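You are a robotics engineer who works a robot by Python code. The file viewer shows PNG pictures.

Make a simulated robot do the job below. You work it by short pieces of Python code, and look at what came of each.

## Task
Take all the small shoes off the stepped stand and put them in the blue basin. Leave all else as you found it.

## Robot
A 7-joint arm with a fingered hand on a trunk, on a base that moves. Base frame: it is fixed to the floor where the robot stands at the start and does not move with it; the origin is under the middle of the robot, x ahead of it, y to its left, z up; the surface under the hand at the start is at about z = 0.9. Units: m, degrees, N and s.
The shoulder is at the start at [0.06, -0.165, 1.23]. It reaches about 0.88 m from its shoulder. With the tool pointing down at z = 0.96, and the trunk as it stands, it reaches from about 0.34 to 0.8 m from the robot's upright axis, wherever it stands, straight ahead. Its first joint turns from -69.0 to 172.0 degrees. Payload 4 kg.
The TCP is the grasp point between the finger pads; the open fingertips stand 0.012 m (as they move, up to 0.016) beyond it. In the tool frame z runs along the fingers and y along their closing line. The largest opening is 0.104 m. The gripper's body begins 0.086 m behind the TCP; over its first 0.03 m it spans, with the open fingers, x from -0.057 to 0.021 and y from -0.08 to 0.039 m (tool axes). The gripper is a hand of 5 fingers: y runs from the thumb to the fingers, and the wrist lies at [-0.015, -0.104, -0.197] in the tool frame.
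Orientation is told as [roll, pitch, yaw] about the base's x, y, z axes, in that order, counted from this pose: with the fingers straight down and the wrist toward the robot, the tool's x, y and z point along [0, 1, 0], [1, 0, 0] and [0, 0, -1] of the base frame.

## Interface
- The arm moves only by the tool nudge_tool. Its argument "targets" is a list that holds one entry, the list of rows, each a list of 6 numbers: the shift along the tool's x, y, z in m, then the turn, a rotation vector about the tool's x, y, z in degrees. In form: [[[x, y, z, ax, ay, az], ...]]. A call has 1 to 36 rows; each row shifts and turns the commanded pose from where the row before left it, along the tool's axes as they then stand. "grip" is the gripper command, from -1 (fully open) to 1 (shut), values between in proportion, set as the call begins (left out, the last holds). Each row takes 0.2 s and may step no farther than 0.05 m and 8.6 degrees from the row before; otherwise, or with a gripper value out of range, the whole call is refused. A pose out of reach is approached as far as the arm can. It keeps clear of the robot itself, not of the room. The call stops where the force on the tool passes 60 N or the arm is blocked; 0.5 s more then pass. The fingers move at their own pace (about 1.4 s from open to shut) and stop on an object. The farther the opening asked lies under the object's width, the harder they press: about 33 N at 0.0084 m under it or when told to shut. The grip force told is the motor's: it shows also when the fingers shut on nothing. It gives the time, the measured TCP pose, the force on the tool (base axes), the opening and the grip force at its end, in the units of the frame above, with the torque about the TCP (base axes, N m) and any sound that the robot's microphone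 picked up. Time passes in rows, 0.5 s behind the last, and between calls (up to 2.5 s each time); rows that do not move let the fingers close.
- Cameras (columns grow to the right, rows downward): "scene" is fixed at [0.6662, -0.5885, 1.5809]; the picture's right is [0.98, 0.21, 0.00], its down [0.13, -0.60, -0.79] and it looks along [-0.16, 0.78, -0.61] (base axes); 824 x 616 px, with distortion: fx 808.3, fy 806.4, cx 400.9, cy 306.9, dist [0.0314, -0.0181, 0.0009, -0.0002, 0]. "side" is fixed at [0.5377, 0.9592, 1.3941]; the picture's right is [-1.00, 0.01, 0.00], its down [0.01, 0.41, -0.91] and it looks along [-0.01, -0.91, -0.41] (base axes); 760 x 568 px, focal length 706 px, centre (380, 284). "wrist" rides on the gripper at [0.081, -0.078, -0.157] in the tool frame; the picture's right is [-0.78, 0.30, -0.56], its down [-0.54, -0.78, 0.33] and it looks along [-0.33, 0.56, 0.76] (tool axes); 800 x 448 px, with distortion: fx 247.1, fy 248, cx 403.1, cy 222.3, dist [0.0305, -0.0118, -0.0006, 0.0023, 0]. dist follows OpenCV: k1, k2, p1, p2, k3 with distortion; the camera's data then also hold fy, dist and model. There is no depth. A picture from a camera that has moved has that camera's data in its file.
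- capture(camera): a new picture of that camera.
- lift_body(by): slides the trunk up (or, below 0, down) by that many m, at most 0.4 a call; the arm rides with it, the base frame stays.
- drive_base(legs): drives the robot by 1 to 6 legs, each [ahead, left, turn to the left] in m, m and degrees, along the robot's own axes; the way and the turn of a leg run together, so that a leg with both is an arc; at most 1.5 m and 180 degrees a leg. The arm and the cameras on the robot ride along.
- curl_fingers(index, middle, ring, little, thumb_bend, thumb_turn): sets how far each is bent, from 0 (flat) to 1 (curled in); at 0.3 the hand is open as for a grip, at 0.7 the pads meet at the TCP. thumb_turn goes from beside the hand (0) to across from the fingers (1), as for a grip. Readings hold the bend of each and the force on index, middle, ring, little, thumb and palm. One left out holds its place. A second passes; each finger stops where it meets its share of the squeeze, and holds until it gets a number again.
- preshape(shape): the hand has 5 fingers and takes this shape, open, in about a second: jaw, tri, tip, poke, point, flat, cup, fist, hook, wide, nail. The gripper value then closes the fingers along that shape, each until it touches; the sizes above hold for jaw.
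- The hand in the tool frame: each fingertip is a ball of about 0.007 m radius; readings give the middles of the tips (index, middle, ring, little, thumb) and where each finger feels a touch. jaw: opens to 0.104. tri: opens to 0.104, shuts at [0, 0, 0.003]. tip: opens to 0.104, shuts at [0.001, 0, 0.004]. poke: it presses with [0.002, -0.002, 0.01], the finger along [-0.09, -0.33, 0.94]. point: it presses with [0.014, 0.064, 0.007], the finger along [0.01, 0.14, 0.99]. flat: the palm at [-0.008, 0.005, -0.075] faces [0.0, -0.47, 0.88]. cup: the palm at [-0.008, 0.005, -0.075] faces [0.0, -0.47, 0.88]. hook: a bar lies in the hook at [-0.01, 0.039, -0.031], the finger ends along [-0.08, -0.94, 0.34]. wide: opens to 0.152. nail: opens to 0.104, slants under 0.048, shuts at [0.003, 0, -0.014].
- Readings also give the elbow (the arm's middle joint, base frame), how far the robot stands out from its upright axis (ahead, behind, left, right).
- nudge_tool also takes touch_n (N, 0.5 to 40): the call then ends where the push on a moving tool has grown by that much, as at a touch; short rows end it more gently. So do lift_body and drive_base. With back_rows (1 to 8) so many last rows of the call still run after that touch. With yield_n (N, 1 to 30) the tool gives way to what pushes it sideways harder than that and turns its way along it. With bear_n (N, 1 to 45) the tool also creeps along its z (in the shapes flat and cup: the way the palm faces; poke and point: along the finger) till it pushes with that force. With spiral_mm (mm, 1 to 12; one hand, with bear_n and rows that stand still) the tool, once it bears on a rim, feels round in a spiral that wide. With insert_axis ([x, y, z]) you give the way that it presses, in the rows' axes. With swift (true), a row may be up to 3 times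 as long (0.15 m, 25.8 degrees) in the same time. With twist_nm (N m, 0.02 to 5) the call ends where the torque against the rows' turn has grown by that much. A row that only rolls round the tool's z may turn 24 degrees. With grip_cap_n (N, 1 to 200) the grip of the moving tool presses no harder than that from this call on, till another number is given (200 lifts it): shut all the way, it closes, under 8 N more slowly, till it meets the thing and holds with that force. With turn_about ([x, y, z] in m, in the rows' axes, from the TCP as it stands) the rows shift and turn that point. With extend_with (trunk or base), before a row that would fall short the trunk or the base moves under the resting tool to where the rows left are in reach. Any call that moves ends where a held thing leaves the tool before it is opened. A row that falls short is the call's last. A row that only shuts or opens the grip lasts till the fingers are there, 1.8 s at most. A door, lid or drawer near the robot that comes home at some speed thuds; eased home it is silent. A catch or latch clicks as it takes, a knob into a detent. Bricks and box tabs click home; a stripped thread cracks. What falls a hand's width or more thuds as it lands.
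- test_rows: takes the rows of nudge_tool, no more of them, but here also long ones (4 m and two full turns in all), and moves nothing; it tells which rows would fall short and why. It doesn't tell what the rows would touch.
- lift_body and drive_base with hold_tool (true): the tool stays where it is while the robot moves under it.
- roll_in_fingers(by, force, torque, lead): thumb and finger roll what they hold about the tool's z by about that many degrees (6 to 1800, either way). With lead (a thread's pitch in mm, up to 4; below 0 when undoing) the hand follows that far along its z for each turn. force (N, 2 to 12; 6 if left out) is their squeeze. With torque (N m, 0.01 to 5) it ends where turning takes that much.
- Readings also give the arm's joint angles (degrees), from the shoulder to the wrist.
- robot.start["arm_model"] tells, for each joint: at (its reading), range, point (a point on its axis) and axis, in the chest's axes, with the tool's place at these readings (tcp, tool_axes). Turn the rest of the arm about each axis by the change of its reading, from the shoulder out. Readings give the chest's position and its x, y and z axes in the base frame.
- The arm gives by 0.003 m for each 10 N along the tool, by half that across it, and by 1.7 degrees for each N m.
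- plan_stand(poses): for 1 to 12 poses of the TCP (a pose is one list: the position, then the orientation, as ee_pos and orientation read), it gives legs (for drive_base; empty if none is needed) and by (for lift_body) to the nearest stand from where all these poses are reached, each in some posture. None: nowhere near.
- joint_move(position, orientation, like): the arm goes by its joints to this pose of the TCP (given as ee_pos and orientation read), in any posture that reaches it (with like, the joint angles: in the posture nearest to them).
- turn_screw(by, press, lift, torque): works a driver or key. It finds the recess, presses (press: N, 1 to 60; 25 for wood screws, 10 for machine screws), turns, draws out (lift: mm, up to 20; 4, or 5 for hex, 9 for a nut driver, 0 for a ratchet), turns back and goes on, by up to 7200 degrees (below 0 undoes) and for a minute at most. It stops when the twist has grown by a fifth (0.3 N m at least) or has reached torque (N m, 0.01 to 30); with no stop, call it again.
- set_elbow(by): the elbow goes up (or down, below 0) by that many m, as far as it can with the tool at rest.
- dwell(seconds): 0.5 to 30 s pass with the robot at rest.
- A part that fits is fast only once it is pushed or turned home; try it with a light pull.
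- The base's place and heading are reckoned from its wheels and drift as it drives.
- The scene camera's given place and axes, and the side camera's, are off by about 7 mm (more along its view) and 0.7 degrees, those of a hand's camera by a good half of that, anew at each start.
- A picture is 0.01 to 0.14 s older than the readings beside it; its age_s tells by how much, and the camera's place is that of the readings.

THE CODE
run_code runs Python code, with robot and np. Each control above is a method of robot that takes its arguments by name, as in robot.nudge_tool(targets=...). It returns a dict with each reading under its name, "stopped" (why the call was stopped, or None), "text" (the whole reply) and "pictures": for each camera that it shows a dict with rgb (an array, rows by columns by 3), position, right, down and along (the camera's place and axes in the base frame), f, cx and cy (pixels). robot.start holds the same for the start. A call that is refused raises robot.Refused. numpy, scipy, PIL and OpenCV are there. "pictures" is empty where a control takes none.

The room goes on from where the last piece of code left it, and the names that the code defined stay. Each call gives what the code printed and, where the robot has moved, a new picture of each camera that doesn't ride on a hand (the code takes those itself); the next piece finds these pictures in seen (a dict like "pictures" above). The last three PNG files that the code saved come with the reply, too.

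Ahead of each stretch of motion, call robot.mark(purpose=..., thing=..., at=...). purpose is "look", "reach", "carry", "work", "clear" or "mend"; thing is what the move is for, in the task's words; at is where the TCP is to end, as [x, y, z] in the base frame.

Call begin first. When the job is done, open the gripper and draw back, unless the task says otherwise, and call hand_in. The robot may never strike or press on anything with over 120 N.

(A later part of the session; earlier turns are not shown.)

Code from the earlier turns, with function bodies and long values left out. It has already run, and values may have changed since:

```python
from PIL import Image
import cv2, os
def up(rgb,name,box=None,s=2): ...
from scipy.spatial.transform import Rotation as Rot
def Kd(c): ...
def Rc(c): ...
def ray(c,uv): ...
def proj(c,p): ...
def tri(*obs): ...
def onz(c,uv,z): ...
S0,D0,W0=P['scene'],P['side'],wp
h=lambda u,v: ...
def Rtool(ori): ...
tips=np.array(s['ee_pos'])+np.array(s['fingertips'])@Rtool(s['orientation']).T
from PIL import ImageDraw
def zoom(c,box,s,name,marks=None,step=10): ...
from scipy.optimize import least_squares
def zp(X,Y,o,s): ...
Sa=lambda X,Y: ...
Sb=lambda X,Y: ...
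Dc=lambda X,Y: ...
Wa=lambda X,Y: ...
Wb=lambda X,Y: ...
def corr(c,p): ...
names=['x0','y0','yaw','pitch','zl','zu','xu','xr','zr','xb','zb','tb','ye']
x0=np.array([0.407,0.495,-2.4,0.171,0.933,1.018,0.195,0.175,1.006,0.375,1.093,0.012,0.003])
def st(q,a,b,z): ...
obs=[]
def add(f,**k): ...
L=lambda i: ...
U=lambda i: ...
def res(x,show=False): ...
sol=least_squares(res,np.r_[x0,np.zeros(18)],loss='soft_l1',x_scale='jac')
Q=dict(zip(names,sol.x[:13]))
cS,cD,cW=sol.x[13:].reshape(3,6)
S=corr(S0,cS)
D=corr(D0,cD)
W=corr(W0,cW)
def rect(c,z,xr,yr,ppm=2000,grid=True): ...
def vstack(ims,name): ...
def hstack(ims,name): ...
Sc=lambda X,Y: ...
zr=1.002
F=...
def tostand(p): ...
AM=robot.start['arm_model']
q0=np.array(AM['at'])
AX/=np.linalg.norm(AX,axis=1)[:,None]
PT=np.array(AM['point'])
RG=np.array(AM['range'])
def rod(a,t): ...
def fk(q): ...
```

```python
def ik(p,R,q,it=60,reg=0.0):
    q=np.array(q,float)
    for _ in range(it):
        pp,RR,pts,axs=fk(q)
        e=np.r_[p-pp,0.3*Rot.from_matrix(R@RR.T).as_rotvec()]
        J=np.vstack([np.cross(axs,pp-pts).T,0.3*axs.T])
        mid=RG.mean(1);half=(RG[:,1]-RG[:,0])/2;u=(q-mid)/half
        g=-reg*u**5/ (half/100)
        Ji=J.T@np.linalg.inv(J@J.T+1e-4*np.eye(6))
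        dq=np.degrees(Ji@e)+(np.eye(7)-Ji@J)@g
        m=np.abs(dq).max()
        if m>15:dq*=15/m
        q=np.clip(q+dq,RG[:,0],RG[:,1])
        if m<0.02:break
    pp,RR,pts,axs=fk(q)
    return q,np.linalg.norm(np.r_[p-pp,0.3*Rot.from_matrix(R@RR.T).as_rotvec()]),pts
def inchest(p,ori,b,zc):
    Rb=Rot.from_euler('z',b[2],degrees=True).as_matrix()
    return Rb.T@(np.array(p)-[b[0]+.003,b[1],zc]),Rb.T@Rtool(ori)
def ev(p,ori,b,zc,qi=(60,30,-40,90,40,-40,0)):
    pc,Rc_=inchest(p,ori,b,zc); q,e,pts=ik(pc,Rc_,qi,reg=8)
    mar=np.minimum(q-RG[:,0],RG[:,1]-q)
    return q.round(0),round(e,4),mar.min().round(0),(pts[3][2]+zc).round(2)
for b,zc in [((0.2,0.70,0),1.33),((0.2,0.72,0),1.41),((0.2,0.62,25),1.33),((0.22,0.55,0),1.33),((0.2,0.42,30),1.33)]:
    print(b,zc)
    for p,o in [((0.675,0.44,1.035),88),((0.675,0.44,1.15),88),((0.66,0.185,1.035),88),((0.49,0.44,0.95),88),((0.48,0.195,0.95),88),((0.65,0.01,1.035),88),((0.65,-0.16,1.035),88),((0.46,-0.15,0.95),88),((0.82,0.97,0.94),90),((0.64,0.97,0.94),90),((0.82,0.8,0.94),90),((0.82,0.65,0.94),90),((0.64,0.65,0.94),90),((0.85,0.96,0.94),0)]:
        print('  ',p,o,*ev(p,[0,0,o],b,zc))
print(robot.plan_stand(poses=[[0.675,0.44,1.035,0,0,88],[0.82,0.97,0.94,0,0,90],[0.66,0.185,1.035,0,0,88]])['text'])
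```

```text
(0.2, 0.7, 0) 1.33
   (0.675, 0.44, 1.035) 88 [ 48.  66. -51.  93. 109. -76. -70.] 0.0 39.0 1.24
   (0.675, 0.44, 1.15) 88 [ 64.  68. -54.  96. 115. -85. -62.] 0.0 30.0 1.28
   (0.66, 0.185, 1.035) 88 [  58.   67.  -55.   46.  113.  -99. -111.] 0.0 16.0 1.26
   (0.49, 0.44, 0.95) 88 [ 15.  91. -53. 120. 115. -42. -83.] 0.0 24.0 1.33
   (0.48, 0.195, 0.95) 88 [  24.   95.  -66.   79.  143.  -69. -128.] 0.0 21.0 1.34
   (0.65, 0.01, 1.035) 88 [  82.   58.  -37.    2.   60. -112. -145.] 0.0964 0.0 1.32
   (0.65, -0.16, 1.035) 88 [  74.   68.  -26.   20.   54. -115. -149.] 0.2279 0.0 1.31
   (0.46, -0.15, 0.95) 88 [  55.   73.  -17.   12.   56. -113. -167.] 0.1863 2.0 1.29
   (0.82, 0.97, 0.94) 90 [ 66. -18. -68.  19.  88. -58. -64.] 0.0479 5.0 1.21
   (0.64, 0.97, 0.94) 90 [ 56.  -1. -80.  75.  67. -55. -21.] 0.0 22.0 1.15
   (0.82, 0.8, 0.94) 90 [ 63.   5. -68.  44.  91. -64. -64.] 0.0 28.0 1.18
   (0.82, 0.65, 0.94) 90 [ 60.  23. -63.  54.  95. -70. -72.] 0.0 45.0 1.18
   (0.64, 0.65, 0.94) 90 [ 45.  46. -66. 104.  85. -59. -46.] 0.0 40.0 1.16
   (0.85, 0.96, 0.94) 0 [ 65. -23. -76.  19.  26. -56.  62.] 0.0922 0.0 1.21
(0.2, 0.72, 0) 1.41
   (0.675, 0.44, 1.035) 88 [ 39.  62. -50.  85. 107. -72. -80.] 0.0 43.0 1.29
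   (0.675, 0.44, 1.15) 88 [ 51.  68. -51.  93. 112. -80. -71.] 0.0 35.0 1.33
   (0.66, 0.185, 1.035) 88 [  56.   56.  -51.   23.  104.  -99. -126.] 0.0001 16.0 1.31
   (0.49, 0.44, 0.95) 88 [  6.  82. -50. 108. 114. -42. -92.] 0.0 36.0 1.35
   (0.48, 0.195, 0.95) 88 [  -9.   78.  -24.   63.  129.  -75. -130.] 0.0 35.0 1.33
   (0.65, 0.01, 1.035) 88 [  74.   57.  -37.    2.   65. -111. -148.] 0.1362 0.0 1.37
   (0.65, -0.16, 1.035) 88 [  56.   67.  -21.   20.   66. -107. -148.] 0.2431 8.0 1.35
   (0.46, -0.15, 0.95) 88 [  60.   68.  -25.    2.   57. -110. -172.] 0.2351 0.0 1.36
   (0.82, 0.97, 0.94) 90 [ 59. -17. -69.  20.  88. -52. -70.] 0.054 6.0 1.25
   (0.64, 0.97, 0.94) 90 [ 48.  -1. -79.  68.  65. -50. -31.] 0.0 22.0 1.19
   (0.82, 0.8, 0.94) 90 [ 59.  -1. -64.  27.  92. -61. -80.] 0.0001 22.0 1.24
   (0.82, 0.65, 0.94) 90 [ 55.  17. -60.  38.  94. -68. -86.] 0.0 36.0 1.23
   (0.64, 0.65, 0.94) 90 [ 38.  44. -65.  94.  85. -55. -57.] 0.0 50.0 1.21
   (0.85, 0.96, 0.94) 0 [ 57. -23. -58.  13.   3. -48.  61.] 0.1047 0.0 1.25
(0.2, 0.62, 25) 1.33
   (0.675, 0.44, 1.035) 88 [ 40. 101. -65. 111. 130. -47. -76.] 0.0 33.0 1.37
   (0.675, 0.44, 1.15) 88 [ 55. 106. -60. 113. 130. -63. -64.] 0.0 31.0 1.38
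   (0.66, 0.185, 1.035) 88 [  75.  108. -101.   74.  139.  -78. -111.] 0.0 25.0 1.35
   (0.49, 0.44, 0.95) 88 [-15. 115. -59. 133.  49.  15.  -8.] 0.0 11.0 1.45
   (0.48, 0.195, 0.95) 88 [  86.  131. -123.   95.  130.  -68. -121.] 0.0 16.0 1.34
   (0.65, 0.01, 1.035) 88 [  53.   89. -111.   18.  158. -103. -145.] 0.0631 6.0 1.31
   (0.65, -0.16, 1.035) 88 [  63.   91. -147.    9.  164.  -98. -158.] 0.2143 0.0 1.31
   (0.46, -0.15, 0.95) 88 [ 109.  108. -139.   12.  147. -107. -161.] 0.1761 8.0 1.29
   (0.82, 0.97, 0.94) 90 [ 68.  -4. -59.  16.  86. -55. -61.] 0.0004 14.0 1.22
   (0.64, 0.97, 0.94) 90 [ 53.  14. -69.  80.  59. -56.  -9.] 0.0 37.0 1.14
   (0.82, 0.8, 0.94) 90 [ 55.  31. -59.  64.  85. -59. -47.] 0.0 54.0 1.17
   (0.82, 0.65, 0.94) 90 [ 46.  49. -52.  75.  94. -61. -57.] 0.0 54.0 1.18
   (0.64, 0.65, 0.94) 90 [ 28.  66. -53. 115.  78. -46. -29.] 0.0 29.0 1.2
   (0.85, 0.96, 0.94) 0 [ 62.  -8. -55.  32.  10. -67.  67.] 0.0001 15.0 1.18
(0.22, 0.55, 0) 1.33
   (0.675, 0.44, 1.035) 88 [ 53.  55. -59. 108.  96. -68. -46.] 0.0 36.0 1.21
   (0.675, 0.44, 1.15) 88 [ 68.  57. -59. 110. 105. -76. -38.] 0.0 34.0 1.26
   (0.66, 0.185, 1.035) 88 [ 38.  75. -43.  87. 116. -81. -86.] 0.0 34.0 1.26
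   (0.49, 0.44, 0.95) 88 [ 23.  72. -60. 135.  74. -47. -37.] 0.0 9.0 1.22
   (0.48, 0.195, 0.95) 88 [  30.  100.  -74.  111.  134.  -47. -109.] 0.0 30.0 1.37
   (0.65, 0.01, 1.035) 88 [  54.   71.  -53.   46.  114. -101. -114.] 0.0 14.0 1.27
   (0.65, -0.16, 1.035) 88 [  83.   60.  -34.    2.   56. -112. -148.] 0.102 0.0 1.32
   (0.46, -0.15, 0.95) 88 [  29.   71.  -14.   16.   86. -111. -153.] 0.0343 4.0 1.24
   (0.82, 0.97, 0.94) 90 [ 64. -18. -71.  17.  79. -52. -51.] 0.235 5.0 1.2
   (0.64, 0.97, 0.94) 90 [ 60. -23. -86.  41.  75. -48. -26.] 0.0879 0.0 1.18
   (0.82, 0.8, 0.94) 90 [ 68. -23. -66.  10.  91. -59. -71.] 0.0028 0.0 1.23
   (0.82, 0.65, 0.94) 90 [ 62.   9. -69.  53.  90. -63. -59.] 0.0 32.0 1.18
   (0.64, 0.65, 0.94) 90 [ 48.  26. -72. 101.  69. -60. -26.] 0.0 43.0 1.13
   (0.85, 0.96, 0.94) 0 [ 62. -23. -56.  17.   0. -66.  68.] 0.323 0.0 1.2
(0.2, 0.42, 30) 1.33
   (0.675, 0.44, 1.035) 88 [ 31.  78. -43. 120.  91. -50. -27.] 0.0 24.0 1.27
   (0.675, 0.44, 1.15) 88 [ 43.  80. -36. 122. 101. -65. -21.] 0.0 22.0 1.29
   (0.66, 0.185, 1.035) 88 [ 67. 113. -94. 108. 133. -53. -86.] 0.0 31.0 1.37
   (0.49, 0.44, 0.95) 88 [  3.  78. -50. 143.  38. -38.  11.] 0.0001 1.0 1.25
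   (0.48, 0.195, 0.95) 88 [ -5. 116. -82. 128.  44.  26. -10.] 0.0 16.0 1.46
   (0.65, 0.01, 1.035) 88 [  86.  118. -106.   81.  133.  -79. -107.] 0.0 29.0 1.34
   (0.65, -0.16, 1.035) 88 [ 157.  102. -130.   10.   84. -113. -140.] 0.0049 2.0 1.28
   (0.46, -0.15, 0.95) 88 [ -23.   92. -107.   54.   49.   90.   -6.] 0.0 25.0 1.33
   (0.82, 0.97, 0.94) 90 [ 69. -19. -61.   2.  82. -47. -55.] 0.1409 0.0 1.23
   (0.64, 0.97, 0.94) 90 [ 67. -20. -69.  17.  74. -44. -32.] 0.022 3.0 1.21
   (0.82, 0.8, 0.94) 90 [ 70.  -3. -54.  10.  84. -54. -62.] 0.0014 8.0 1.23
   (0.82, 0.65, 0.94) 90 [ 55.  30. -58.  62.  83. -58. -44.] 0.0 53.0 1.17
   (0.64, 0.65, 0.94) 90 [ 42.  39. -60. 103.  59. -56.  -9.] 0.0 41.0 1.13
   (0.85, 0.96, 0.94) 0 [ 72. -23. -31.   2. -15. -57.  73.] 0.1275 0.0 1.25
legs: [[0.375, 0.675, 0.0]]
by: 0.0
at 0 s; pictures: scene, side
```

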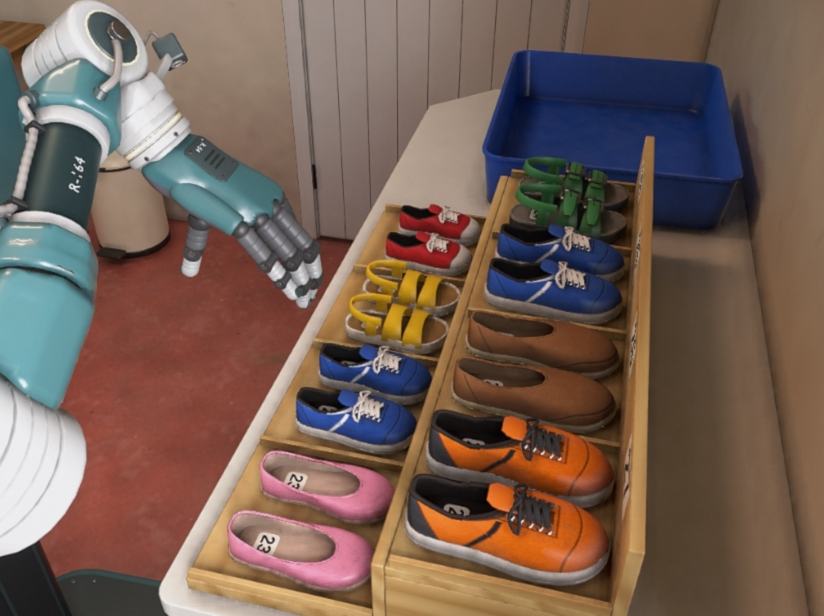

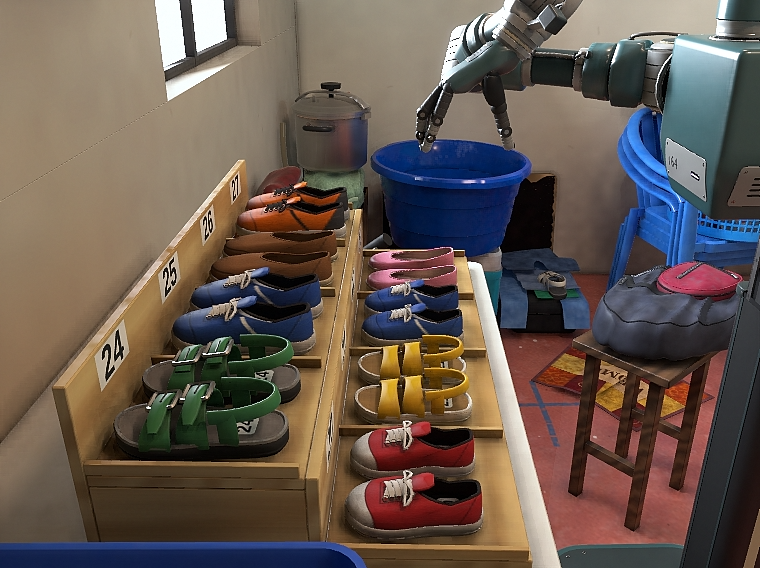

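```python
last=robot.start
def pose(r=None):
    r=r or last; return np.array(r['ee_pos'],float),Rtool(r['orientation'])
def show(r,extra=()):
    print('t',r['t'],'pos',r['ee_pos'],'ori',r['orientation'],'F',r['wrist_force'],'T',r['wrist_torque'],'w',r['grip_width'],'gf',r['grasp_force'],'ff',r['finger forces'],'q',r['joint angles'],'elbow',r['elbow'],'stopped',r['stopped'])
    for k in r:
        if k not in robot.start and k!='pictures': print('  ',k,r[k])
    for k in extra: print('  ',k,r[k])
def blend(pts,rad):
    pts=[np.array(p,float) for p in pts]; out=[pts[0]]
    for i in range(1,len(pts)-1):
        a,b,c=pts[i-1],pts[i],pts[i+1]; la=np.linalg.norm(b-a);lc=np.linalg.norm(c-b)
        r_=rad[i-1] if hasattr(rad,'__len__') else rad
        ra=min(r_,la*(1 if i==1 else .5)); rc=min(r_,lc*(1 if i==len(pts)-2 else .5))
        p0=b+(a-b)/la*ra;p2=b+(c-b)/lc*rc
        for t in np.linspace(0,1,20): out.append((1-t)**2*p0+2*t*(1-t)*b+t*t*p2)
    out.append(pts[-1]); return np.array(out)
def path(wps,ori=None,rad=0.05,v=0.045,w=7.5,span=(0,1),start=None,acc=0.015,v0=0.0,v1=0.0):
    p0,R0=start or pose(); R1=R0 if ori is None else Rtool(ori)
    c=blend([p0]+list(wps),rad); s=np.r_[0,np.cumsum(np.linalg.norm(np.diff(c,axis=0),axis=1))]; Ls=s[-1]
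    rv=Rot.from_matrix(R0.T@R1).as_rotvec(); ang=np.degrees(np.linalg.norm(rv))
    if ang>1: v=min(v,w*Ls*(span[1]-span[0])/ang/(1.0 if span==(0,1) else 1.5))
    n=1
    while True:
        k=np.arange(n); sp=np.minimum(v,np.minimum(v0+acc*(k+.7),v1+acc*(n-k-.3)))
        if sp.sum()>=Ls:break
        n+=1
    ss=np.cumsum(sp)*Ls/sp.sum(); out=[]
    for x in ss:
        u=np.clip((x/Ls-span[0])/(span[1]-span[0]),0,1)
        if span!=(0,1): u=u*u*(3-2*u)
        out.append((np.array([np.interp(x,s,c[:,j]) for j in range(3)]),R0@Rot.from_rotvec(rv*u).as_matrix()))
    return out
def rows(poses,start=None):
    p,R=start or pose(); out=[]
    for p2,R2 in poses:
        out.append([float(x) for x in np.r_[R.T@(p2-p),np.degrees(Rot.from_matrix(R.T@R2).as_rotvec())]]); p,R=p2,R2
    return out
def nudge(rw,**k):
    global last
    last=robot.nudge_tool(targets=[rw],**k); show(last); return last
def G(w_): return float(np.clip(1-w_/0.052,-1,1))
def wcap():
    return corr_w(robot.capture(camera='wrist')['pictures']['wrist'])
# wrist camera correction, kept in the camera's own frame
dRw=Rc(W)@Rc(W0).T; dpw=Rc(W0)@(W['position']-W0['position'])
def corr_w(c):
    c=dict(c); R=Rc(c); c['position']=np.array(c['position'])+R.T@dpw; c['right'],c['down'],c['along']=dRw@R; return c
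robot.mark(purpose='reach',thing='left green sandal on the stepped stand',at=[0.68,0.44,1.15])
last=robot.lift_body(by=0.10); show(last,['chest position'])
rw=rows(path([[0.335,-0.35,1.17]],[0,0,68]))
print(len(rw),robot.test_rows(targets=[rw])['text'])
```

```text
t 1.8 pos [0.4039, -0.0307, 1.2583] ori [0.0, 0.2, 0.0] F [-0.6, -0.4, 0.1] T [-0.01, 0.04, 0.0] w 0.1039 gf 0.0 ff [0.0, 0.0, 0.0, 0.0, 0.0, 0.0] q [89.6, 32.7, -60.7, 133.9, 70.8, -115.3, 88.7] elbow [0.3551, -0.3329, 1.3376] stopped None
   chest position [0.0028, -0.0022, 1.3287]
12 every row is in reach
fingertips at the last pose, as now bent (base frame): [[0.351, -0.292, 1.167], [0.367, -0.298, 1.166], [0.383, -0.304, 1.171], [0.396, -0.311, 1.19], [0.313, -0.403, 1.168]]
at 2 s; pictures: scene, side
```

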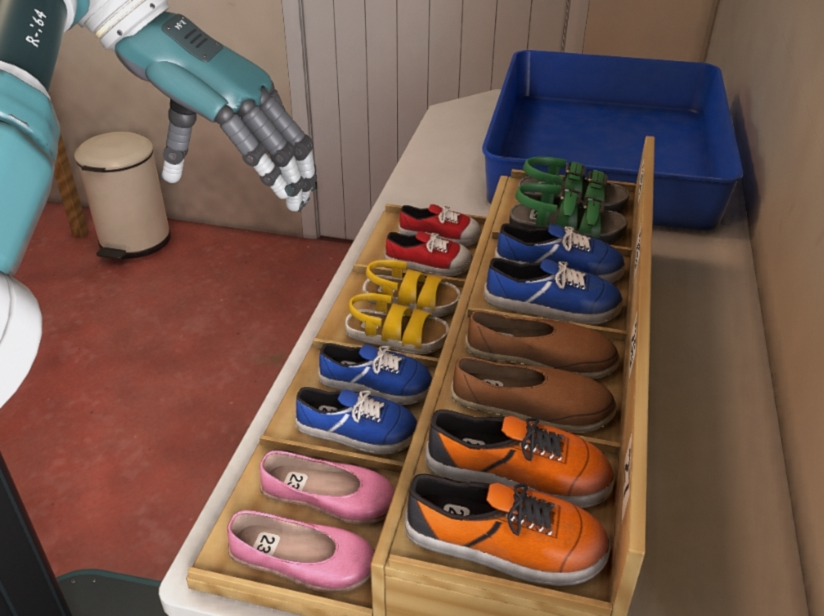

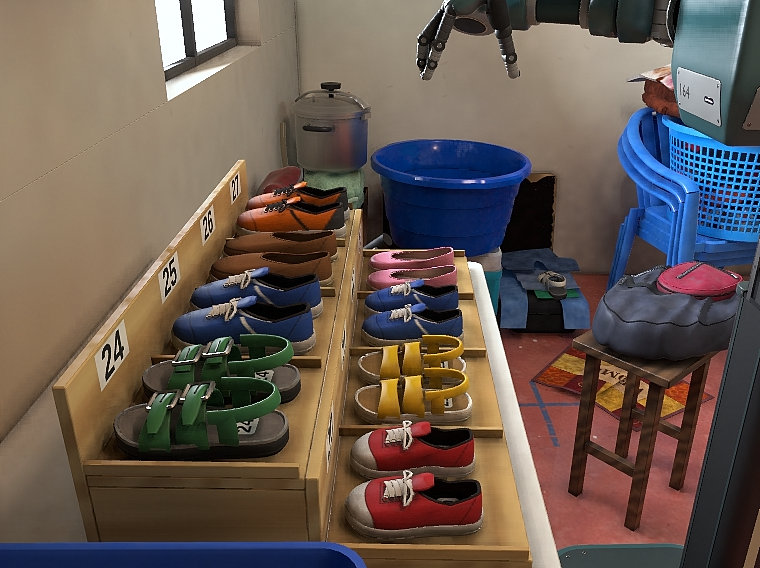

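```python
nudge(rw,grip=G(0.076),grip_cap_n=14)
print(last['fingertips'],last['bend'])
W1=wcap(); up(W1['rgb'],'wrist.png',s=2)
```

```text
t 5.1 pos [0.3362, -0.3488, 1.1706] ori [-0.1, -0.4, 68.0] F [-0.1, -0.6, 0.4] T [-0.01, 0.01, -0.01] w 0.0768 gf 0.1 ff [0.0, 0.0, 0.1, 0.0, 0.0, 0.0] q [70.0, 105.8, -66.9, 117.2, 128.2, -70.6, -60.8] elbow [-0.0078, -0.497, 1.3608] stopped None
   joints allow a turn about the tool's z of [80.0, -80.0]
[[0.0066, 0.0453, 0.0047], [-0.0104, 0.0451, 0.0045], [-0.0264, 0.0462, -0.0004], [-0.0418, 0.0443, -0.0129], [0.0005, -0.0462, 0.0028]] [0.41, 0.41, 0.41, 0.42, 0.4, 0.99]
at 5 s; pictures: scene, side, wrist.png
```

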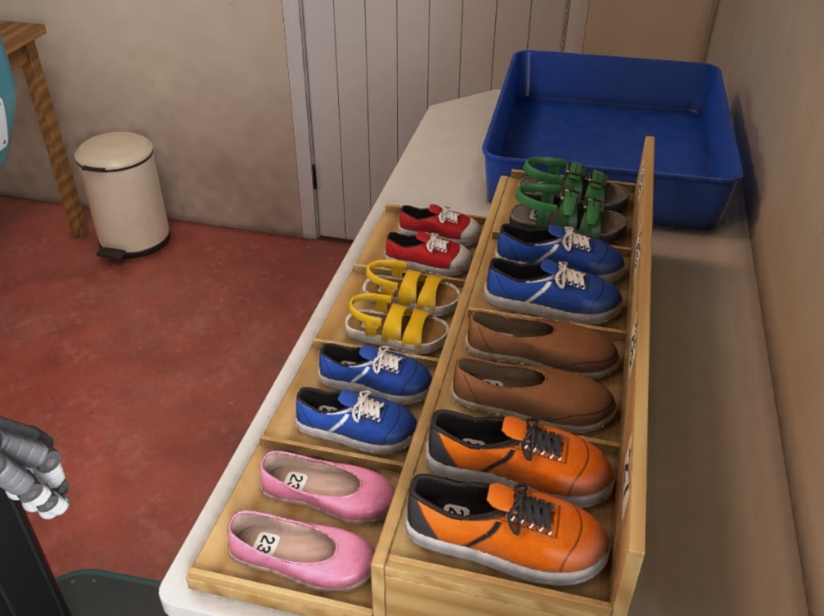

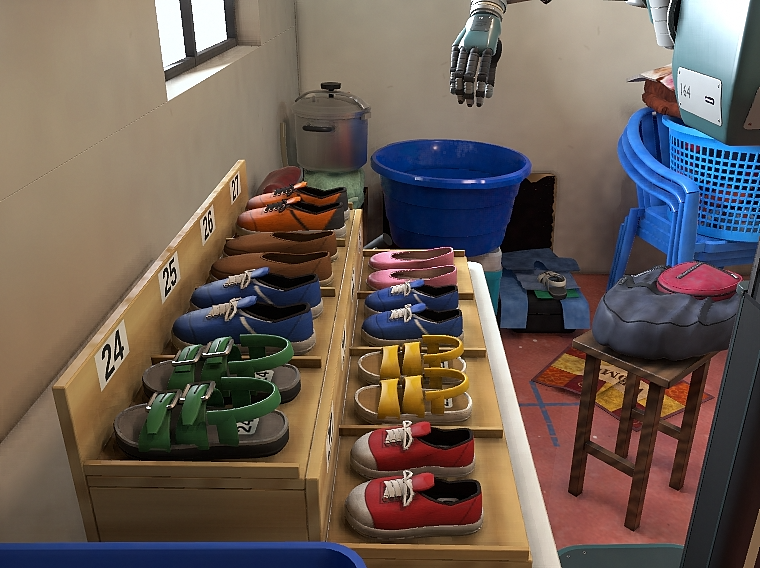

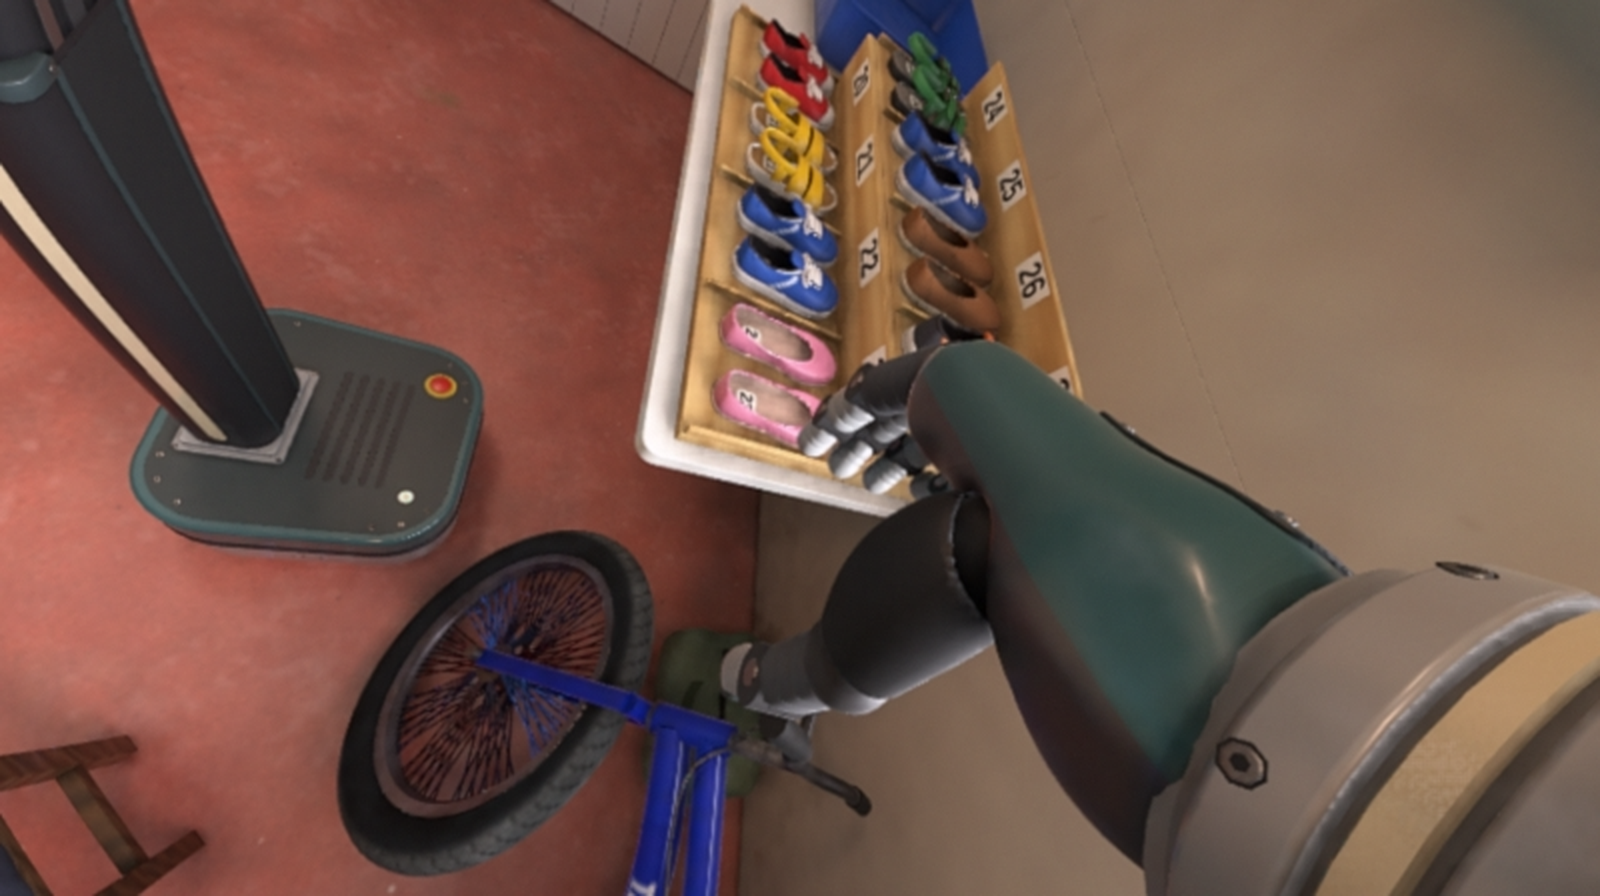

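```python
print('hub',tri((W,h(660,778)),(W1,h(483,657))))
for z in (0.1,0.2,0.3,0.4):
    print(z,[onz(W1,h(*p),z)[:2] for p in [(570,532),(625,550),(652,610),(450,582),(340,780)]],[onz(W,h(*p),z)[:2] for p in [(540,740),(560,680)]])
print('floor',[onz(W1,h(*p),0)[:2] for p in [(695,92),(560,8),(757,495),(660,370)]])
print('base',[onz(W1,h(*p),0.22)[:2] for p in [(482,390),(400,550),(135,480),(280,310),(295,440),(318,372)]])
q1=last['joint angles']
for b,zc in [((0.24,0.68,20),1.33),((0.27,0.68,20),1.33),((0.25,0.66,25),1.33),((0.27,0.38,20),1.33),((0.27,0.34,15),1.33),((0.30,0.36,10),1.33)]:
    print(b,zc)
    L_=[((0.675,0.44,1.035),88),((0.66,0.185,1.035),88),((0.66,0.185,1.15),88),((0.49,0.44,0.95),88),((0.49,0.44,1.1),88),((0.48,0.195,0.95),88),((0.82,0.97,0.94),90),((0.82,0.97,1.07),90),((0.64,0.97,0.94),90),((0.64,0.65,1.1),90)] if b[1]>.5 else [((0.66,0.1,1.035),88),((0.65,-0.16,1.035),88),((0.65,-0.16,1.15),88),((0.47,0.1,0.95),88),((0.46,-0.15,0.95),88),((0.46,-0.15,1.1),88),((0.82,0.73,0.94),90),((0.82,0.65,0.94),90),((0.64,0.73,0.94),90),((0.64,0.73,1.1),90),((0.55,0.3,1.15),90)]
    for p,o in L_:
        print('  ',p,o,*ev(p,[0,0,o],b,zc,q1))
```

```text
hub (array([ 0.2927, -0.3744,  0.2629]), [np.float64(0.005407475310626249), np.float64(0.005407475310626256)])
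0.1 [array([ 0.4228, -0.1167]), array([ 0.5486, -0.146 ]), array([ 0.6275, -0.2795]), array([ 0.2247, -0.2372]), array([ 0.1453, -0.5527])] [array([ 0.2735, -0.177 ]), array([ 0.3758, -0.155 ])]
0.2 [array([ 0.4076, -0.1391]), array([ 0.5231, -0.166 ]), array([ 0.5955, -0.2885]), array([ 0.2257, -0.2497]), array([ 0.1528, -0.5394])] [array([ 0.2782, -0.1584]), array([ 0.3721, -0.1383])]
0.3 [array([ 0.3923, -0.1614]), array([ 0.4976, -0.186 ]), array([ 0.5635, -0.2976]), array([ 0.2266, -0.2623]), array([ 0.1602, -0.5261])] [array([ 0.2829, -0.1399]), array([ 0.3683, -0.1215])]
0.4 [array([ 0.3771, -0.1838]), array([ 0.472 , -0.2059]), array([ 0.5316, -0.3067]), array([ 0.2276, -0.2748]), array([ 0.1676, -0.5129])] [array([ 0.2876, -0.1213]), array([ 0.3646, -0.1048])]
floor [array([0.6364, 1.7464]), array([0.1295, 1.7476]), array([0.9578, 0.0817]), array([0.613 , 0.4256])]
base [array([0.1978, 0.1255]), array([ 0.1444, -0.2034]), array([-0.1777, -0.1343]), array([-0.1152,  0.19  ]), array([-0.0326, -0.0384]), array([-0.0387,  0.0898])]
(0.24, 0.68, 20) 1.33
   (0.675, 0.44, 1.035) 88 [ 64. 103. -87. 111. 128. -54. -80.] 0.0 33.0 1.36
   (0.66, 0.185, 1.035) 88 [  81.  106. -105.   67.  136.  -85. -117.] 0.0 28.0 1.34
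   (0.66, 0.185, 1.15) 88 [  72.  110.  -79.   69.  133.  -98. -107.] 0.0 17.0 1.36
   (0.49, 0.44, 0.95) 88 [  59.  118. -116.  130.  125.  -29. -101.] 0.0 14.0 1.4
   (0.49, 0.44, 1.1) 88 [ 74. 140. -93. 141. 126. -62. -83.] 0.0001 3.0 1.4
   (0.48, 0.195, 0.95) 88 [  91.  130. -123.   86.  127.  -77. -127.] 0.0 17.0 1.32
   (0.82, 0.97, 0.94) 90 [ 63.  11. -71.  52.  85. -53. -41.] 0.0 34.0 1.18
   (0.82, 0.97, 1.07) 90 [ 73.  16. -71.  64.  86. -63. -29.] 0.0 39.0 1.24
   (0.64, 0.97, 0.94) 90 [ 56.  20. -79.  94.  58. -53.   1.] 0.0 43.0 1.15
   (0.64, 0.65, 1.1) 90 [ 60.  82. -65. 132.  99. -55. -26.] 0.0 12.0 1.31
(0.27, 0.68, 20) 1.33
   (0.675, 0.44, 1.035) 88 [ 67. 108. -91. 116. 126. -52. -80.] 0.0 28.0 1.36
   (0.66, 0.185, 1.035) 88 [  85.  111. -106.   72.  133.  -86. -116.] 0.0 29.0 1.33
   (0.66, 0.185, 1.15) 88 [  74.  115.  -82.   75.  134.  -97. -107.] 0.0 18.0 1.37
   (0.49, 0.44, 0.95) 88 [  59.  121. -120.  132.  125.  -27. -105.] 0.0 12.0 1.4
   (0.49, 0.44, 1.1) 88 [ 70. 146. -95. 144. 128. -60. -89.] 0.0001 0.0 1.42
   (0.48, 0.195, 0.95) 88 [  88.  133. -123.   88.  128.  -76. -130.] 0.0 14.0 1.33
   (0.82, 0.97, 0.94) 90 [ 61.  14. -73.  62.  81. -52. -33.] 0.0 37.0 1.18
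   (0.82, 0.97, 1.07) 90 [ 73.  18. -72.  72.  84. -61. -22.] 0.0 41.0 1.24
   (0.64, 0.97, 0.94) 90 [ 54.  20. -80.  98.  53. -54.   6.] 0.0 43.0 1.14
   (0.64, 0.65, 1.1) 90 [ 59.  85. -66. 138.  96. -53. -22.] 0.0 6.0 1.31
(0.25, 0.66, 25) 1.33
   (0.675, 0.44, 1.035) 88 [ 69. 110. -94. 116. 127. -51. -79.] 0.0 28.0 1.36
   (0.66, 0.185, 1.035) 88 [  90.  116. -108.   73.  131.  -86. -113.] 0.0 29.0 1.33
   (0.66, 0.185, 1.15) 88 [  77.  119.  -84.   76.  133.  -97. -105.] 0.0 18.0 1.37
   (0.49, 0.44, 0.95) 88 [  61.  122. -123.  133.  124.  -24. -102.] 0.0 11.0 1.4
   (0.49, 0.44, 1.1) 88 [ 68. 147. -95. 144. 129. -56. -88.] 0.0028 0.0 1.43
   (0.48, 0.195, 0.95) 88 [  85.  136. -124.   90.  130.  -73. -129.] 0.0 11.0 1.34
   (0.82, 0.97, 0.94) 90 [ 62.  16. -71.  57.  83. -52. -35.] 0.0 39.0 1.18
   (0.82, 0.97, 1.07) 90 [ 73.  21. -70.  68.  85. -62. -25.] 0.0 44.0 1.24
   (0.64, 0.97, 0.94) 90 [ 55.  23. -79.  95.  55. -53.   6.] 0.0 46.0 1.15
   (0.64, 0.65, 1.1) 90 [ 59.  87. -66. 136.  97. -51. -21.] 0.0 8.0 1.32
(0.27, 0.38, 20) 1.33
   (0.66, 0.1, 1.035) 88 [ 72. 112. -96. 113. 128. -57. -87.] 0.0 31.0 1.36
   (0.65, -0.16, 1.035) 88 [  88.  109. -110.   60.  133.  -92. -123.] 0.0 23.0 1.33
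   (0.65, -0.16, 1.15) 88 [  71.  113.  -82.   63.  134. -102. -115.] 0.0 13.0 1.37
   (0.47, 0.1, 0.95) 88 [  64.  128. -125.  128.  128.  -35. -114.] 0.0 16.0 1.41
   (0.46, -0.15, 0.95) 88 [  93.  133. -123.   77.  125.  -84. -135.] 0.0 14.0 1.31
   (0.46, -0.15, 1.1) 88 [  74.  139. -100.   86.  134.  -94. -129.] 0.0 8.0 1.4
   (0.82, 0.73, 0.94) 90 [ 64.   3. -73.  47.  82. -51. -37.] 0.0 26.0 1.19
   (0.82, 0.65, 0.94) 90 [ 61.  18. -73.  66.  81. -52. -32.] 0.0 41.0 1.18
   (0.64, 0.73, 0.94) 90 [ 57.  10. -81.  87.  54. -53.   6.] 0.0 33.0 1.15
   (0.64, 0.73, 1.1) 90 [ 76.  12. -80.  97.  69. -63.  15.] 0.0 35.0 1.25
   (0.55, 0.3, 1.15) 90 [ 71. 110. -69. 144. 115. -53. -32.] 0.0885 0.0 1.37
(0.27, 0.34, 15) 1.33
   (0.66, 0.1, 1.035) 88 [ 63. 103. -86. 118. 124. -52. -78.] 0.0 26.0 1.36
   (0.65, -0.16, 1.035) 88 [  77.  106. -101.   73.  136.  -84. -117.] 0.0 28.0 1.34
   (0.65, -0.16, 1.15) 88 [  70.  110.  -78.   75.  133.  -97. -106.] 0.0 18.0 1.37
   (0.47, 0.1, 0.95) 88 [  53.  117. -116.  134.  122.  -25. -103.] 0.0 10.0 1.41
   (0.46, -0.15, 0.95) 88 [  87.  129. -123.   89.  127.  -76. -129.] 0.0 18.0 1.33
   (0.46, -0.15, 1.1) 88 [  74.  138.  -96.   98.  133.  -90. -121.] 0.0 9.0 1.4
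   (0.82, 0.73, 0.94) 90 [ 68. -20. -71.  15.  89. -51. -55.] 0.0007 3.0 1.22
   (0.82, 0.65, 0.94) 90 [ 63.   3. -75.  52.  83. -52. -37.] 0.0 26.0 1.18
   (0.64, 0.73, 0.94) 90 [ 58.  -2. -84.  75.  57. -52.   1.] 0.0 21.0 1.16
   (0.64, 0.73, 1.1) 90 [ 78.  -1. -82.  85.  71. -60.  10.] 0.0 22.0 1.27
   (0.55, 0.3, 1.15) 90 [ 64.  87. -59. 144. 101. -57. -11.] 0.0783 0.0 1.33
(0.3, 0.36, 10) 1.33
   (0.66, 0.1, 1.035) 88 [ 61. 102. -84. 119. 124. -54. -80.] 0.0 25.0 1.36
   (0.65, -0.16, 1.035) 88 [  72.  103.  -96.   72.  136.  -85. -119.] 0.0 28.0 1.35
   (0.65, -0.16, 1.15) 88 [  66.  107.  -74.   75.  133.  -98. -109.] 0.0 17.0 1.37
   (0.47, 0.1, 0.95) 88 [  52.  116. -115.  134.  122.  -28. -107.] 0.0 10.0 1.41
   (0.46, -0.15, 0.95) 88 [  88.  126. -123.   87.  126.  -78. -132.] 0.0 21.0 1.33
   (0.46, -0.15, 1.1) 88 [  73.  134.  -95.   96.  132.  -92. -124.] 0.0 13.0 1.39
   (0.82, 0.73, 0.94) 90 [ 65. -14. -78.  36.  84. -50. -40.] 0.0001 9.0 1.2
   (0.82, 0.65, 0.94) 90 [ 62.   3. -77.  60.  79. -52. -32.] 0.0 26.0 1.18
   (0.64, 0.73, 0.94) 90 [ 56.  -5. -85.  80.  53. -54.   4.] 0.0 18.0 1.14
   (0.64, 0.73, 1.1) 90 [ 79.  -4. -84.  90.  70. -60.  15.] 0.0 19.0 1.27
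   (0.55, 0.3, 1.15) 90 [ 65.  89. -59. 144. 104. -57. -15.] 0.1063 0.0 1.33
at 5 s; pictures: none, as the robot has not moved
```

```python
def R2(a): a=np.radians(a); return np.array([[np.cos(a),-np.sin(a)],[np.sin(a),np.cos(a)]])
th=20; l1=np.array([0.04,0.24]); d1=R2(th/2)@l1*np.sinc(th/360)
l2=R2(-th)@(np.array([0.22,0.675])-d1); print(d1,l2)
last=robot.drive_base(legs=[[*map(float,l1),th],[*map(float,l2),0]]); show(last,['robot x, y, heading','chest position'])
W2=wcap()
def model_lines():
    q=Q;Ls=[]
    for i in range(5):
        Ls.append((st(q,0,-i*q['pitch'],q['zl']),st(q,q['xr'],-i*q['pitch'],q['zl'])))
        Ls.append((st(q,q['xu'],-i*q['pitch'],q['zu']),st(q,q['xb'],-i*q['pitch'],q['zu'])))
    a,b=q['ye'],-4*q['pitch']-q['ye']
    for x,z in [(q['xr'],q['zr']),(q['xb'],q['zb']),(q['xb']+q['tb'],q['zb'])]: Ls.append((st(q,x,a,z),st(q,x,b,z)))
    c=[(0.545,0.56),(0.943,0.56),(0.945,1.04),(0.547,1.04)]
    for i in range(4): Ls.append((np.r_[c[i],1.002],np.r_[c[(i+1)%4],1.002]))
    return Ls
def overlay(c,s=2,name='wrist.png',extra=None,box=None):
    box=box or (0,0,c['rgb'].shape[1],c['rgb'].shape[0])
    im=zoom(c,box,s,None,step=20); d=ImageDraw.Draw(im)
    for a,b in model_lines():
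        p=np.linspace(a,b,30); qq=(p-c['position'])@Rc(c).T; ok=(qq[:,2]>0.02)&((qq[:,0]**2+qq[:,1]**2)<4*qq[:,2]**2)
        if ok.sum()>1: d.line([tuple((u+.5-box[:2])*s) for u in proj(c,p[ok])],fill=(0,255,255))
    if extra is not None:
        for u in proj(c,extra):
            X,Y=(u+.5-box[:2])*s; d.ellipse([X-3,Y-3,X+3,Y+3],outline=(255,0,255))
    if name: im.save(name)
    return im
overlay(W2)
```

```text
[-0.0023  0.2421] [0.3569 0.3308]
t 9.9 pos [0.6535, 0.4756, 1.1706] ori [0.0, -0.1, 88.0] F [-0.1, -0.3, 0.6] T [0.01, 0.01, -0.02] w 0.0768 gf 0.1 ff [0.0, 0.1, 0.0, 0.1, 0.0, 0.1] q [70.0, 105.8, -66.8, 117.3, 128.1, -70.7, -60.7] elbow [0.3802, 0.2195, 1.3645] stopped None
   robot x, y, heading [0.2164, 0.6849, 20.1]
   chest position [0.2208, 0.6845, 1.3272]
at 10 s; pictures: scene, side, wrist.png
```

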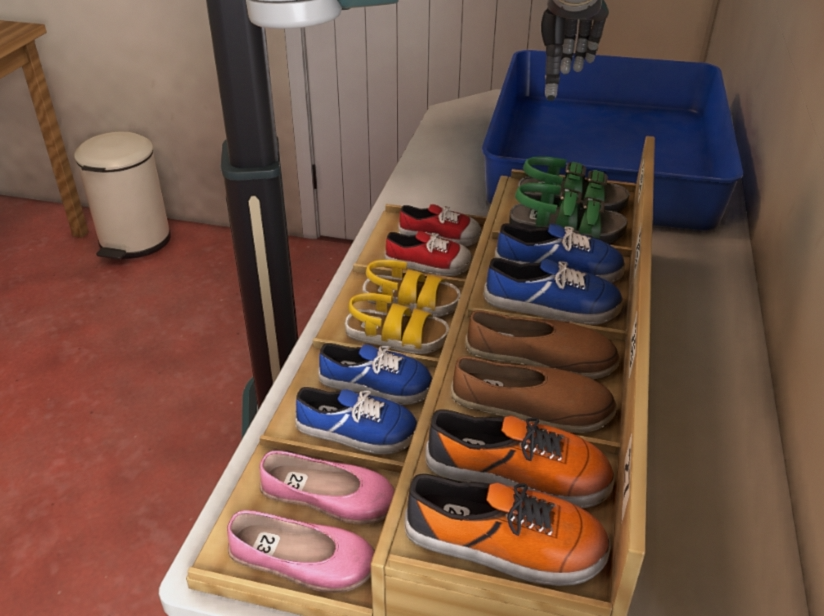

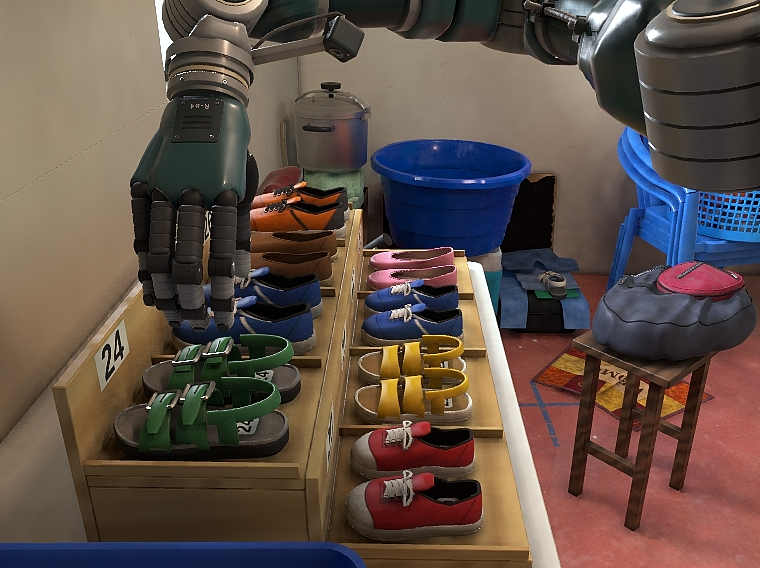

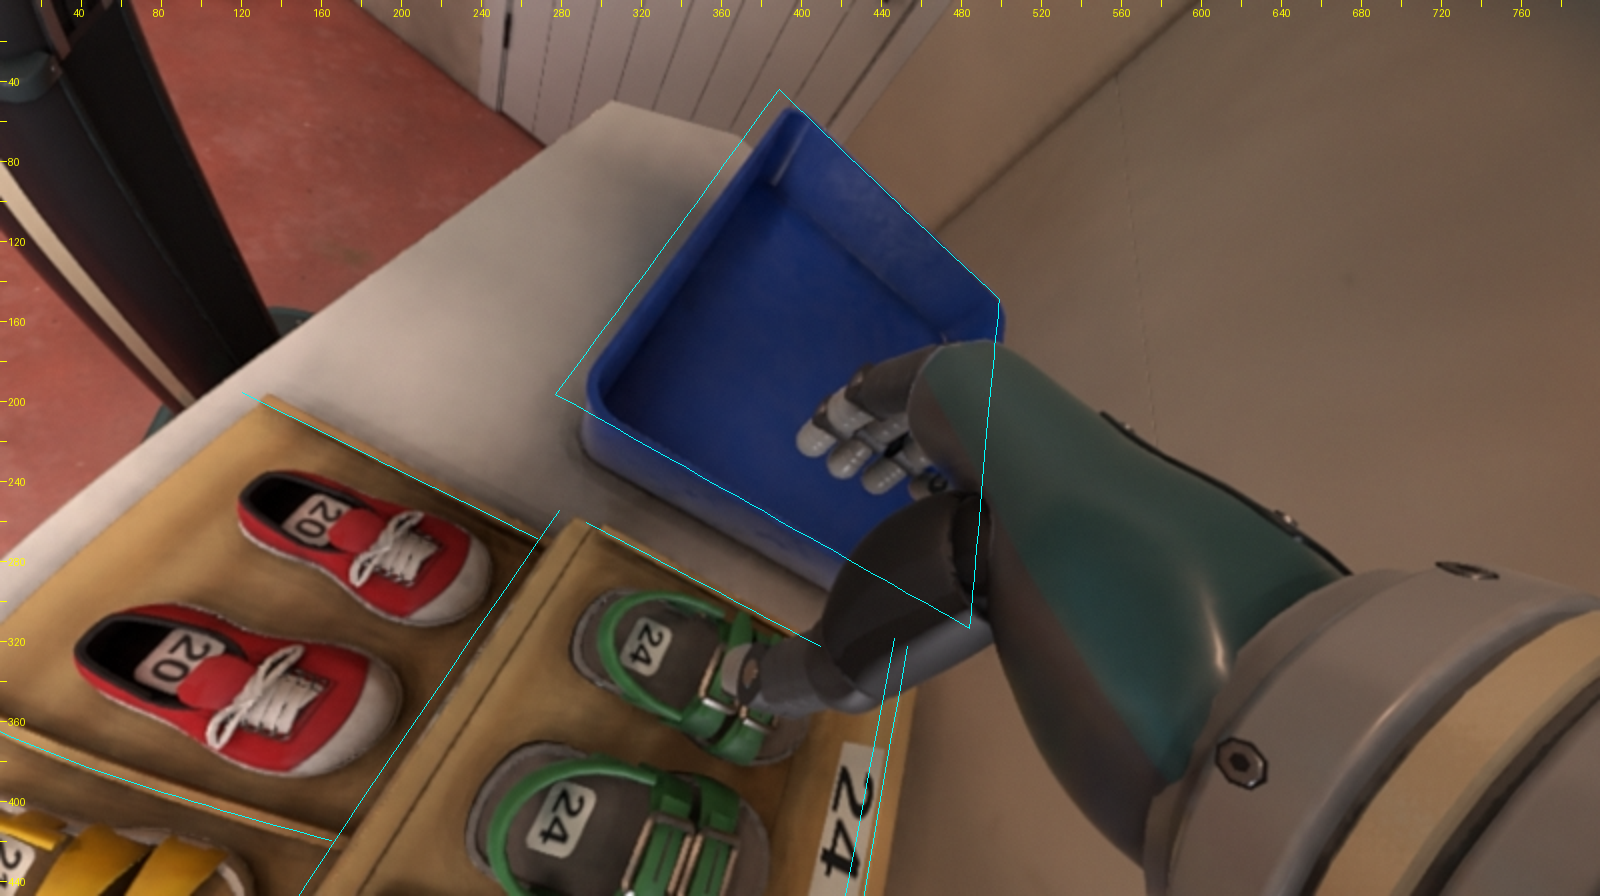

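```python
def wtips(r=None):
    r=r or last; p,R=pose(r); return p+np.array(r['fingertips'])@R.T
def SD():
    return corr(robot.capture(camera='scene')['pictures']['scene'],cS),corr(robot.capture(camera='side')['pictures']['side'],cD)
S2,D2=corr(seen['scene'],cS),corr(seen['side'],cD)
zoom(W2,(0,170,330,448),4.5,'a.png')
zoom(W2,(220,240,480,448),5,'b.png')
hstack([zoom(S2,(520,10,630,120),6,None,proj(S2,wtips())),zoom(D2,(110,230,310,470),4,None,proj(D2,wtips()))],'c.png')
```

```text
at 10 s; pictures: a.png, b.png, c.png
```

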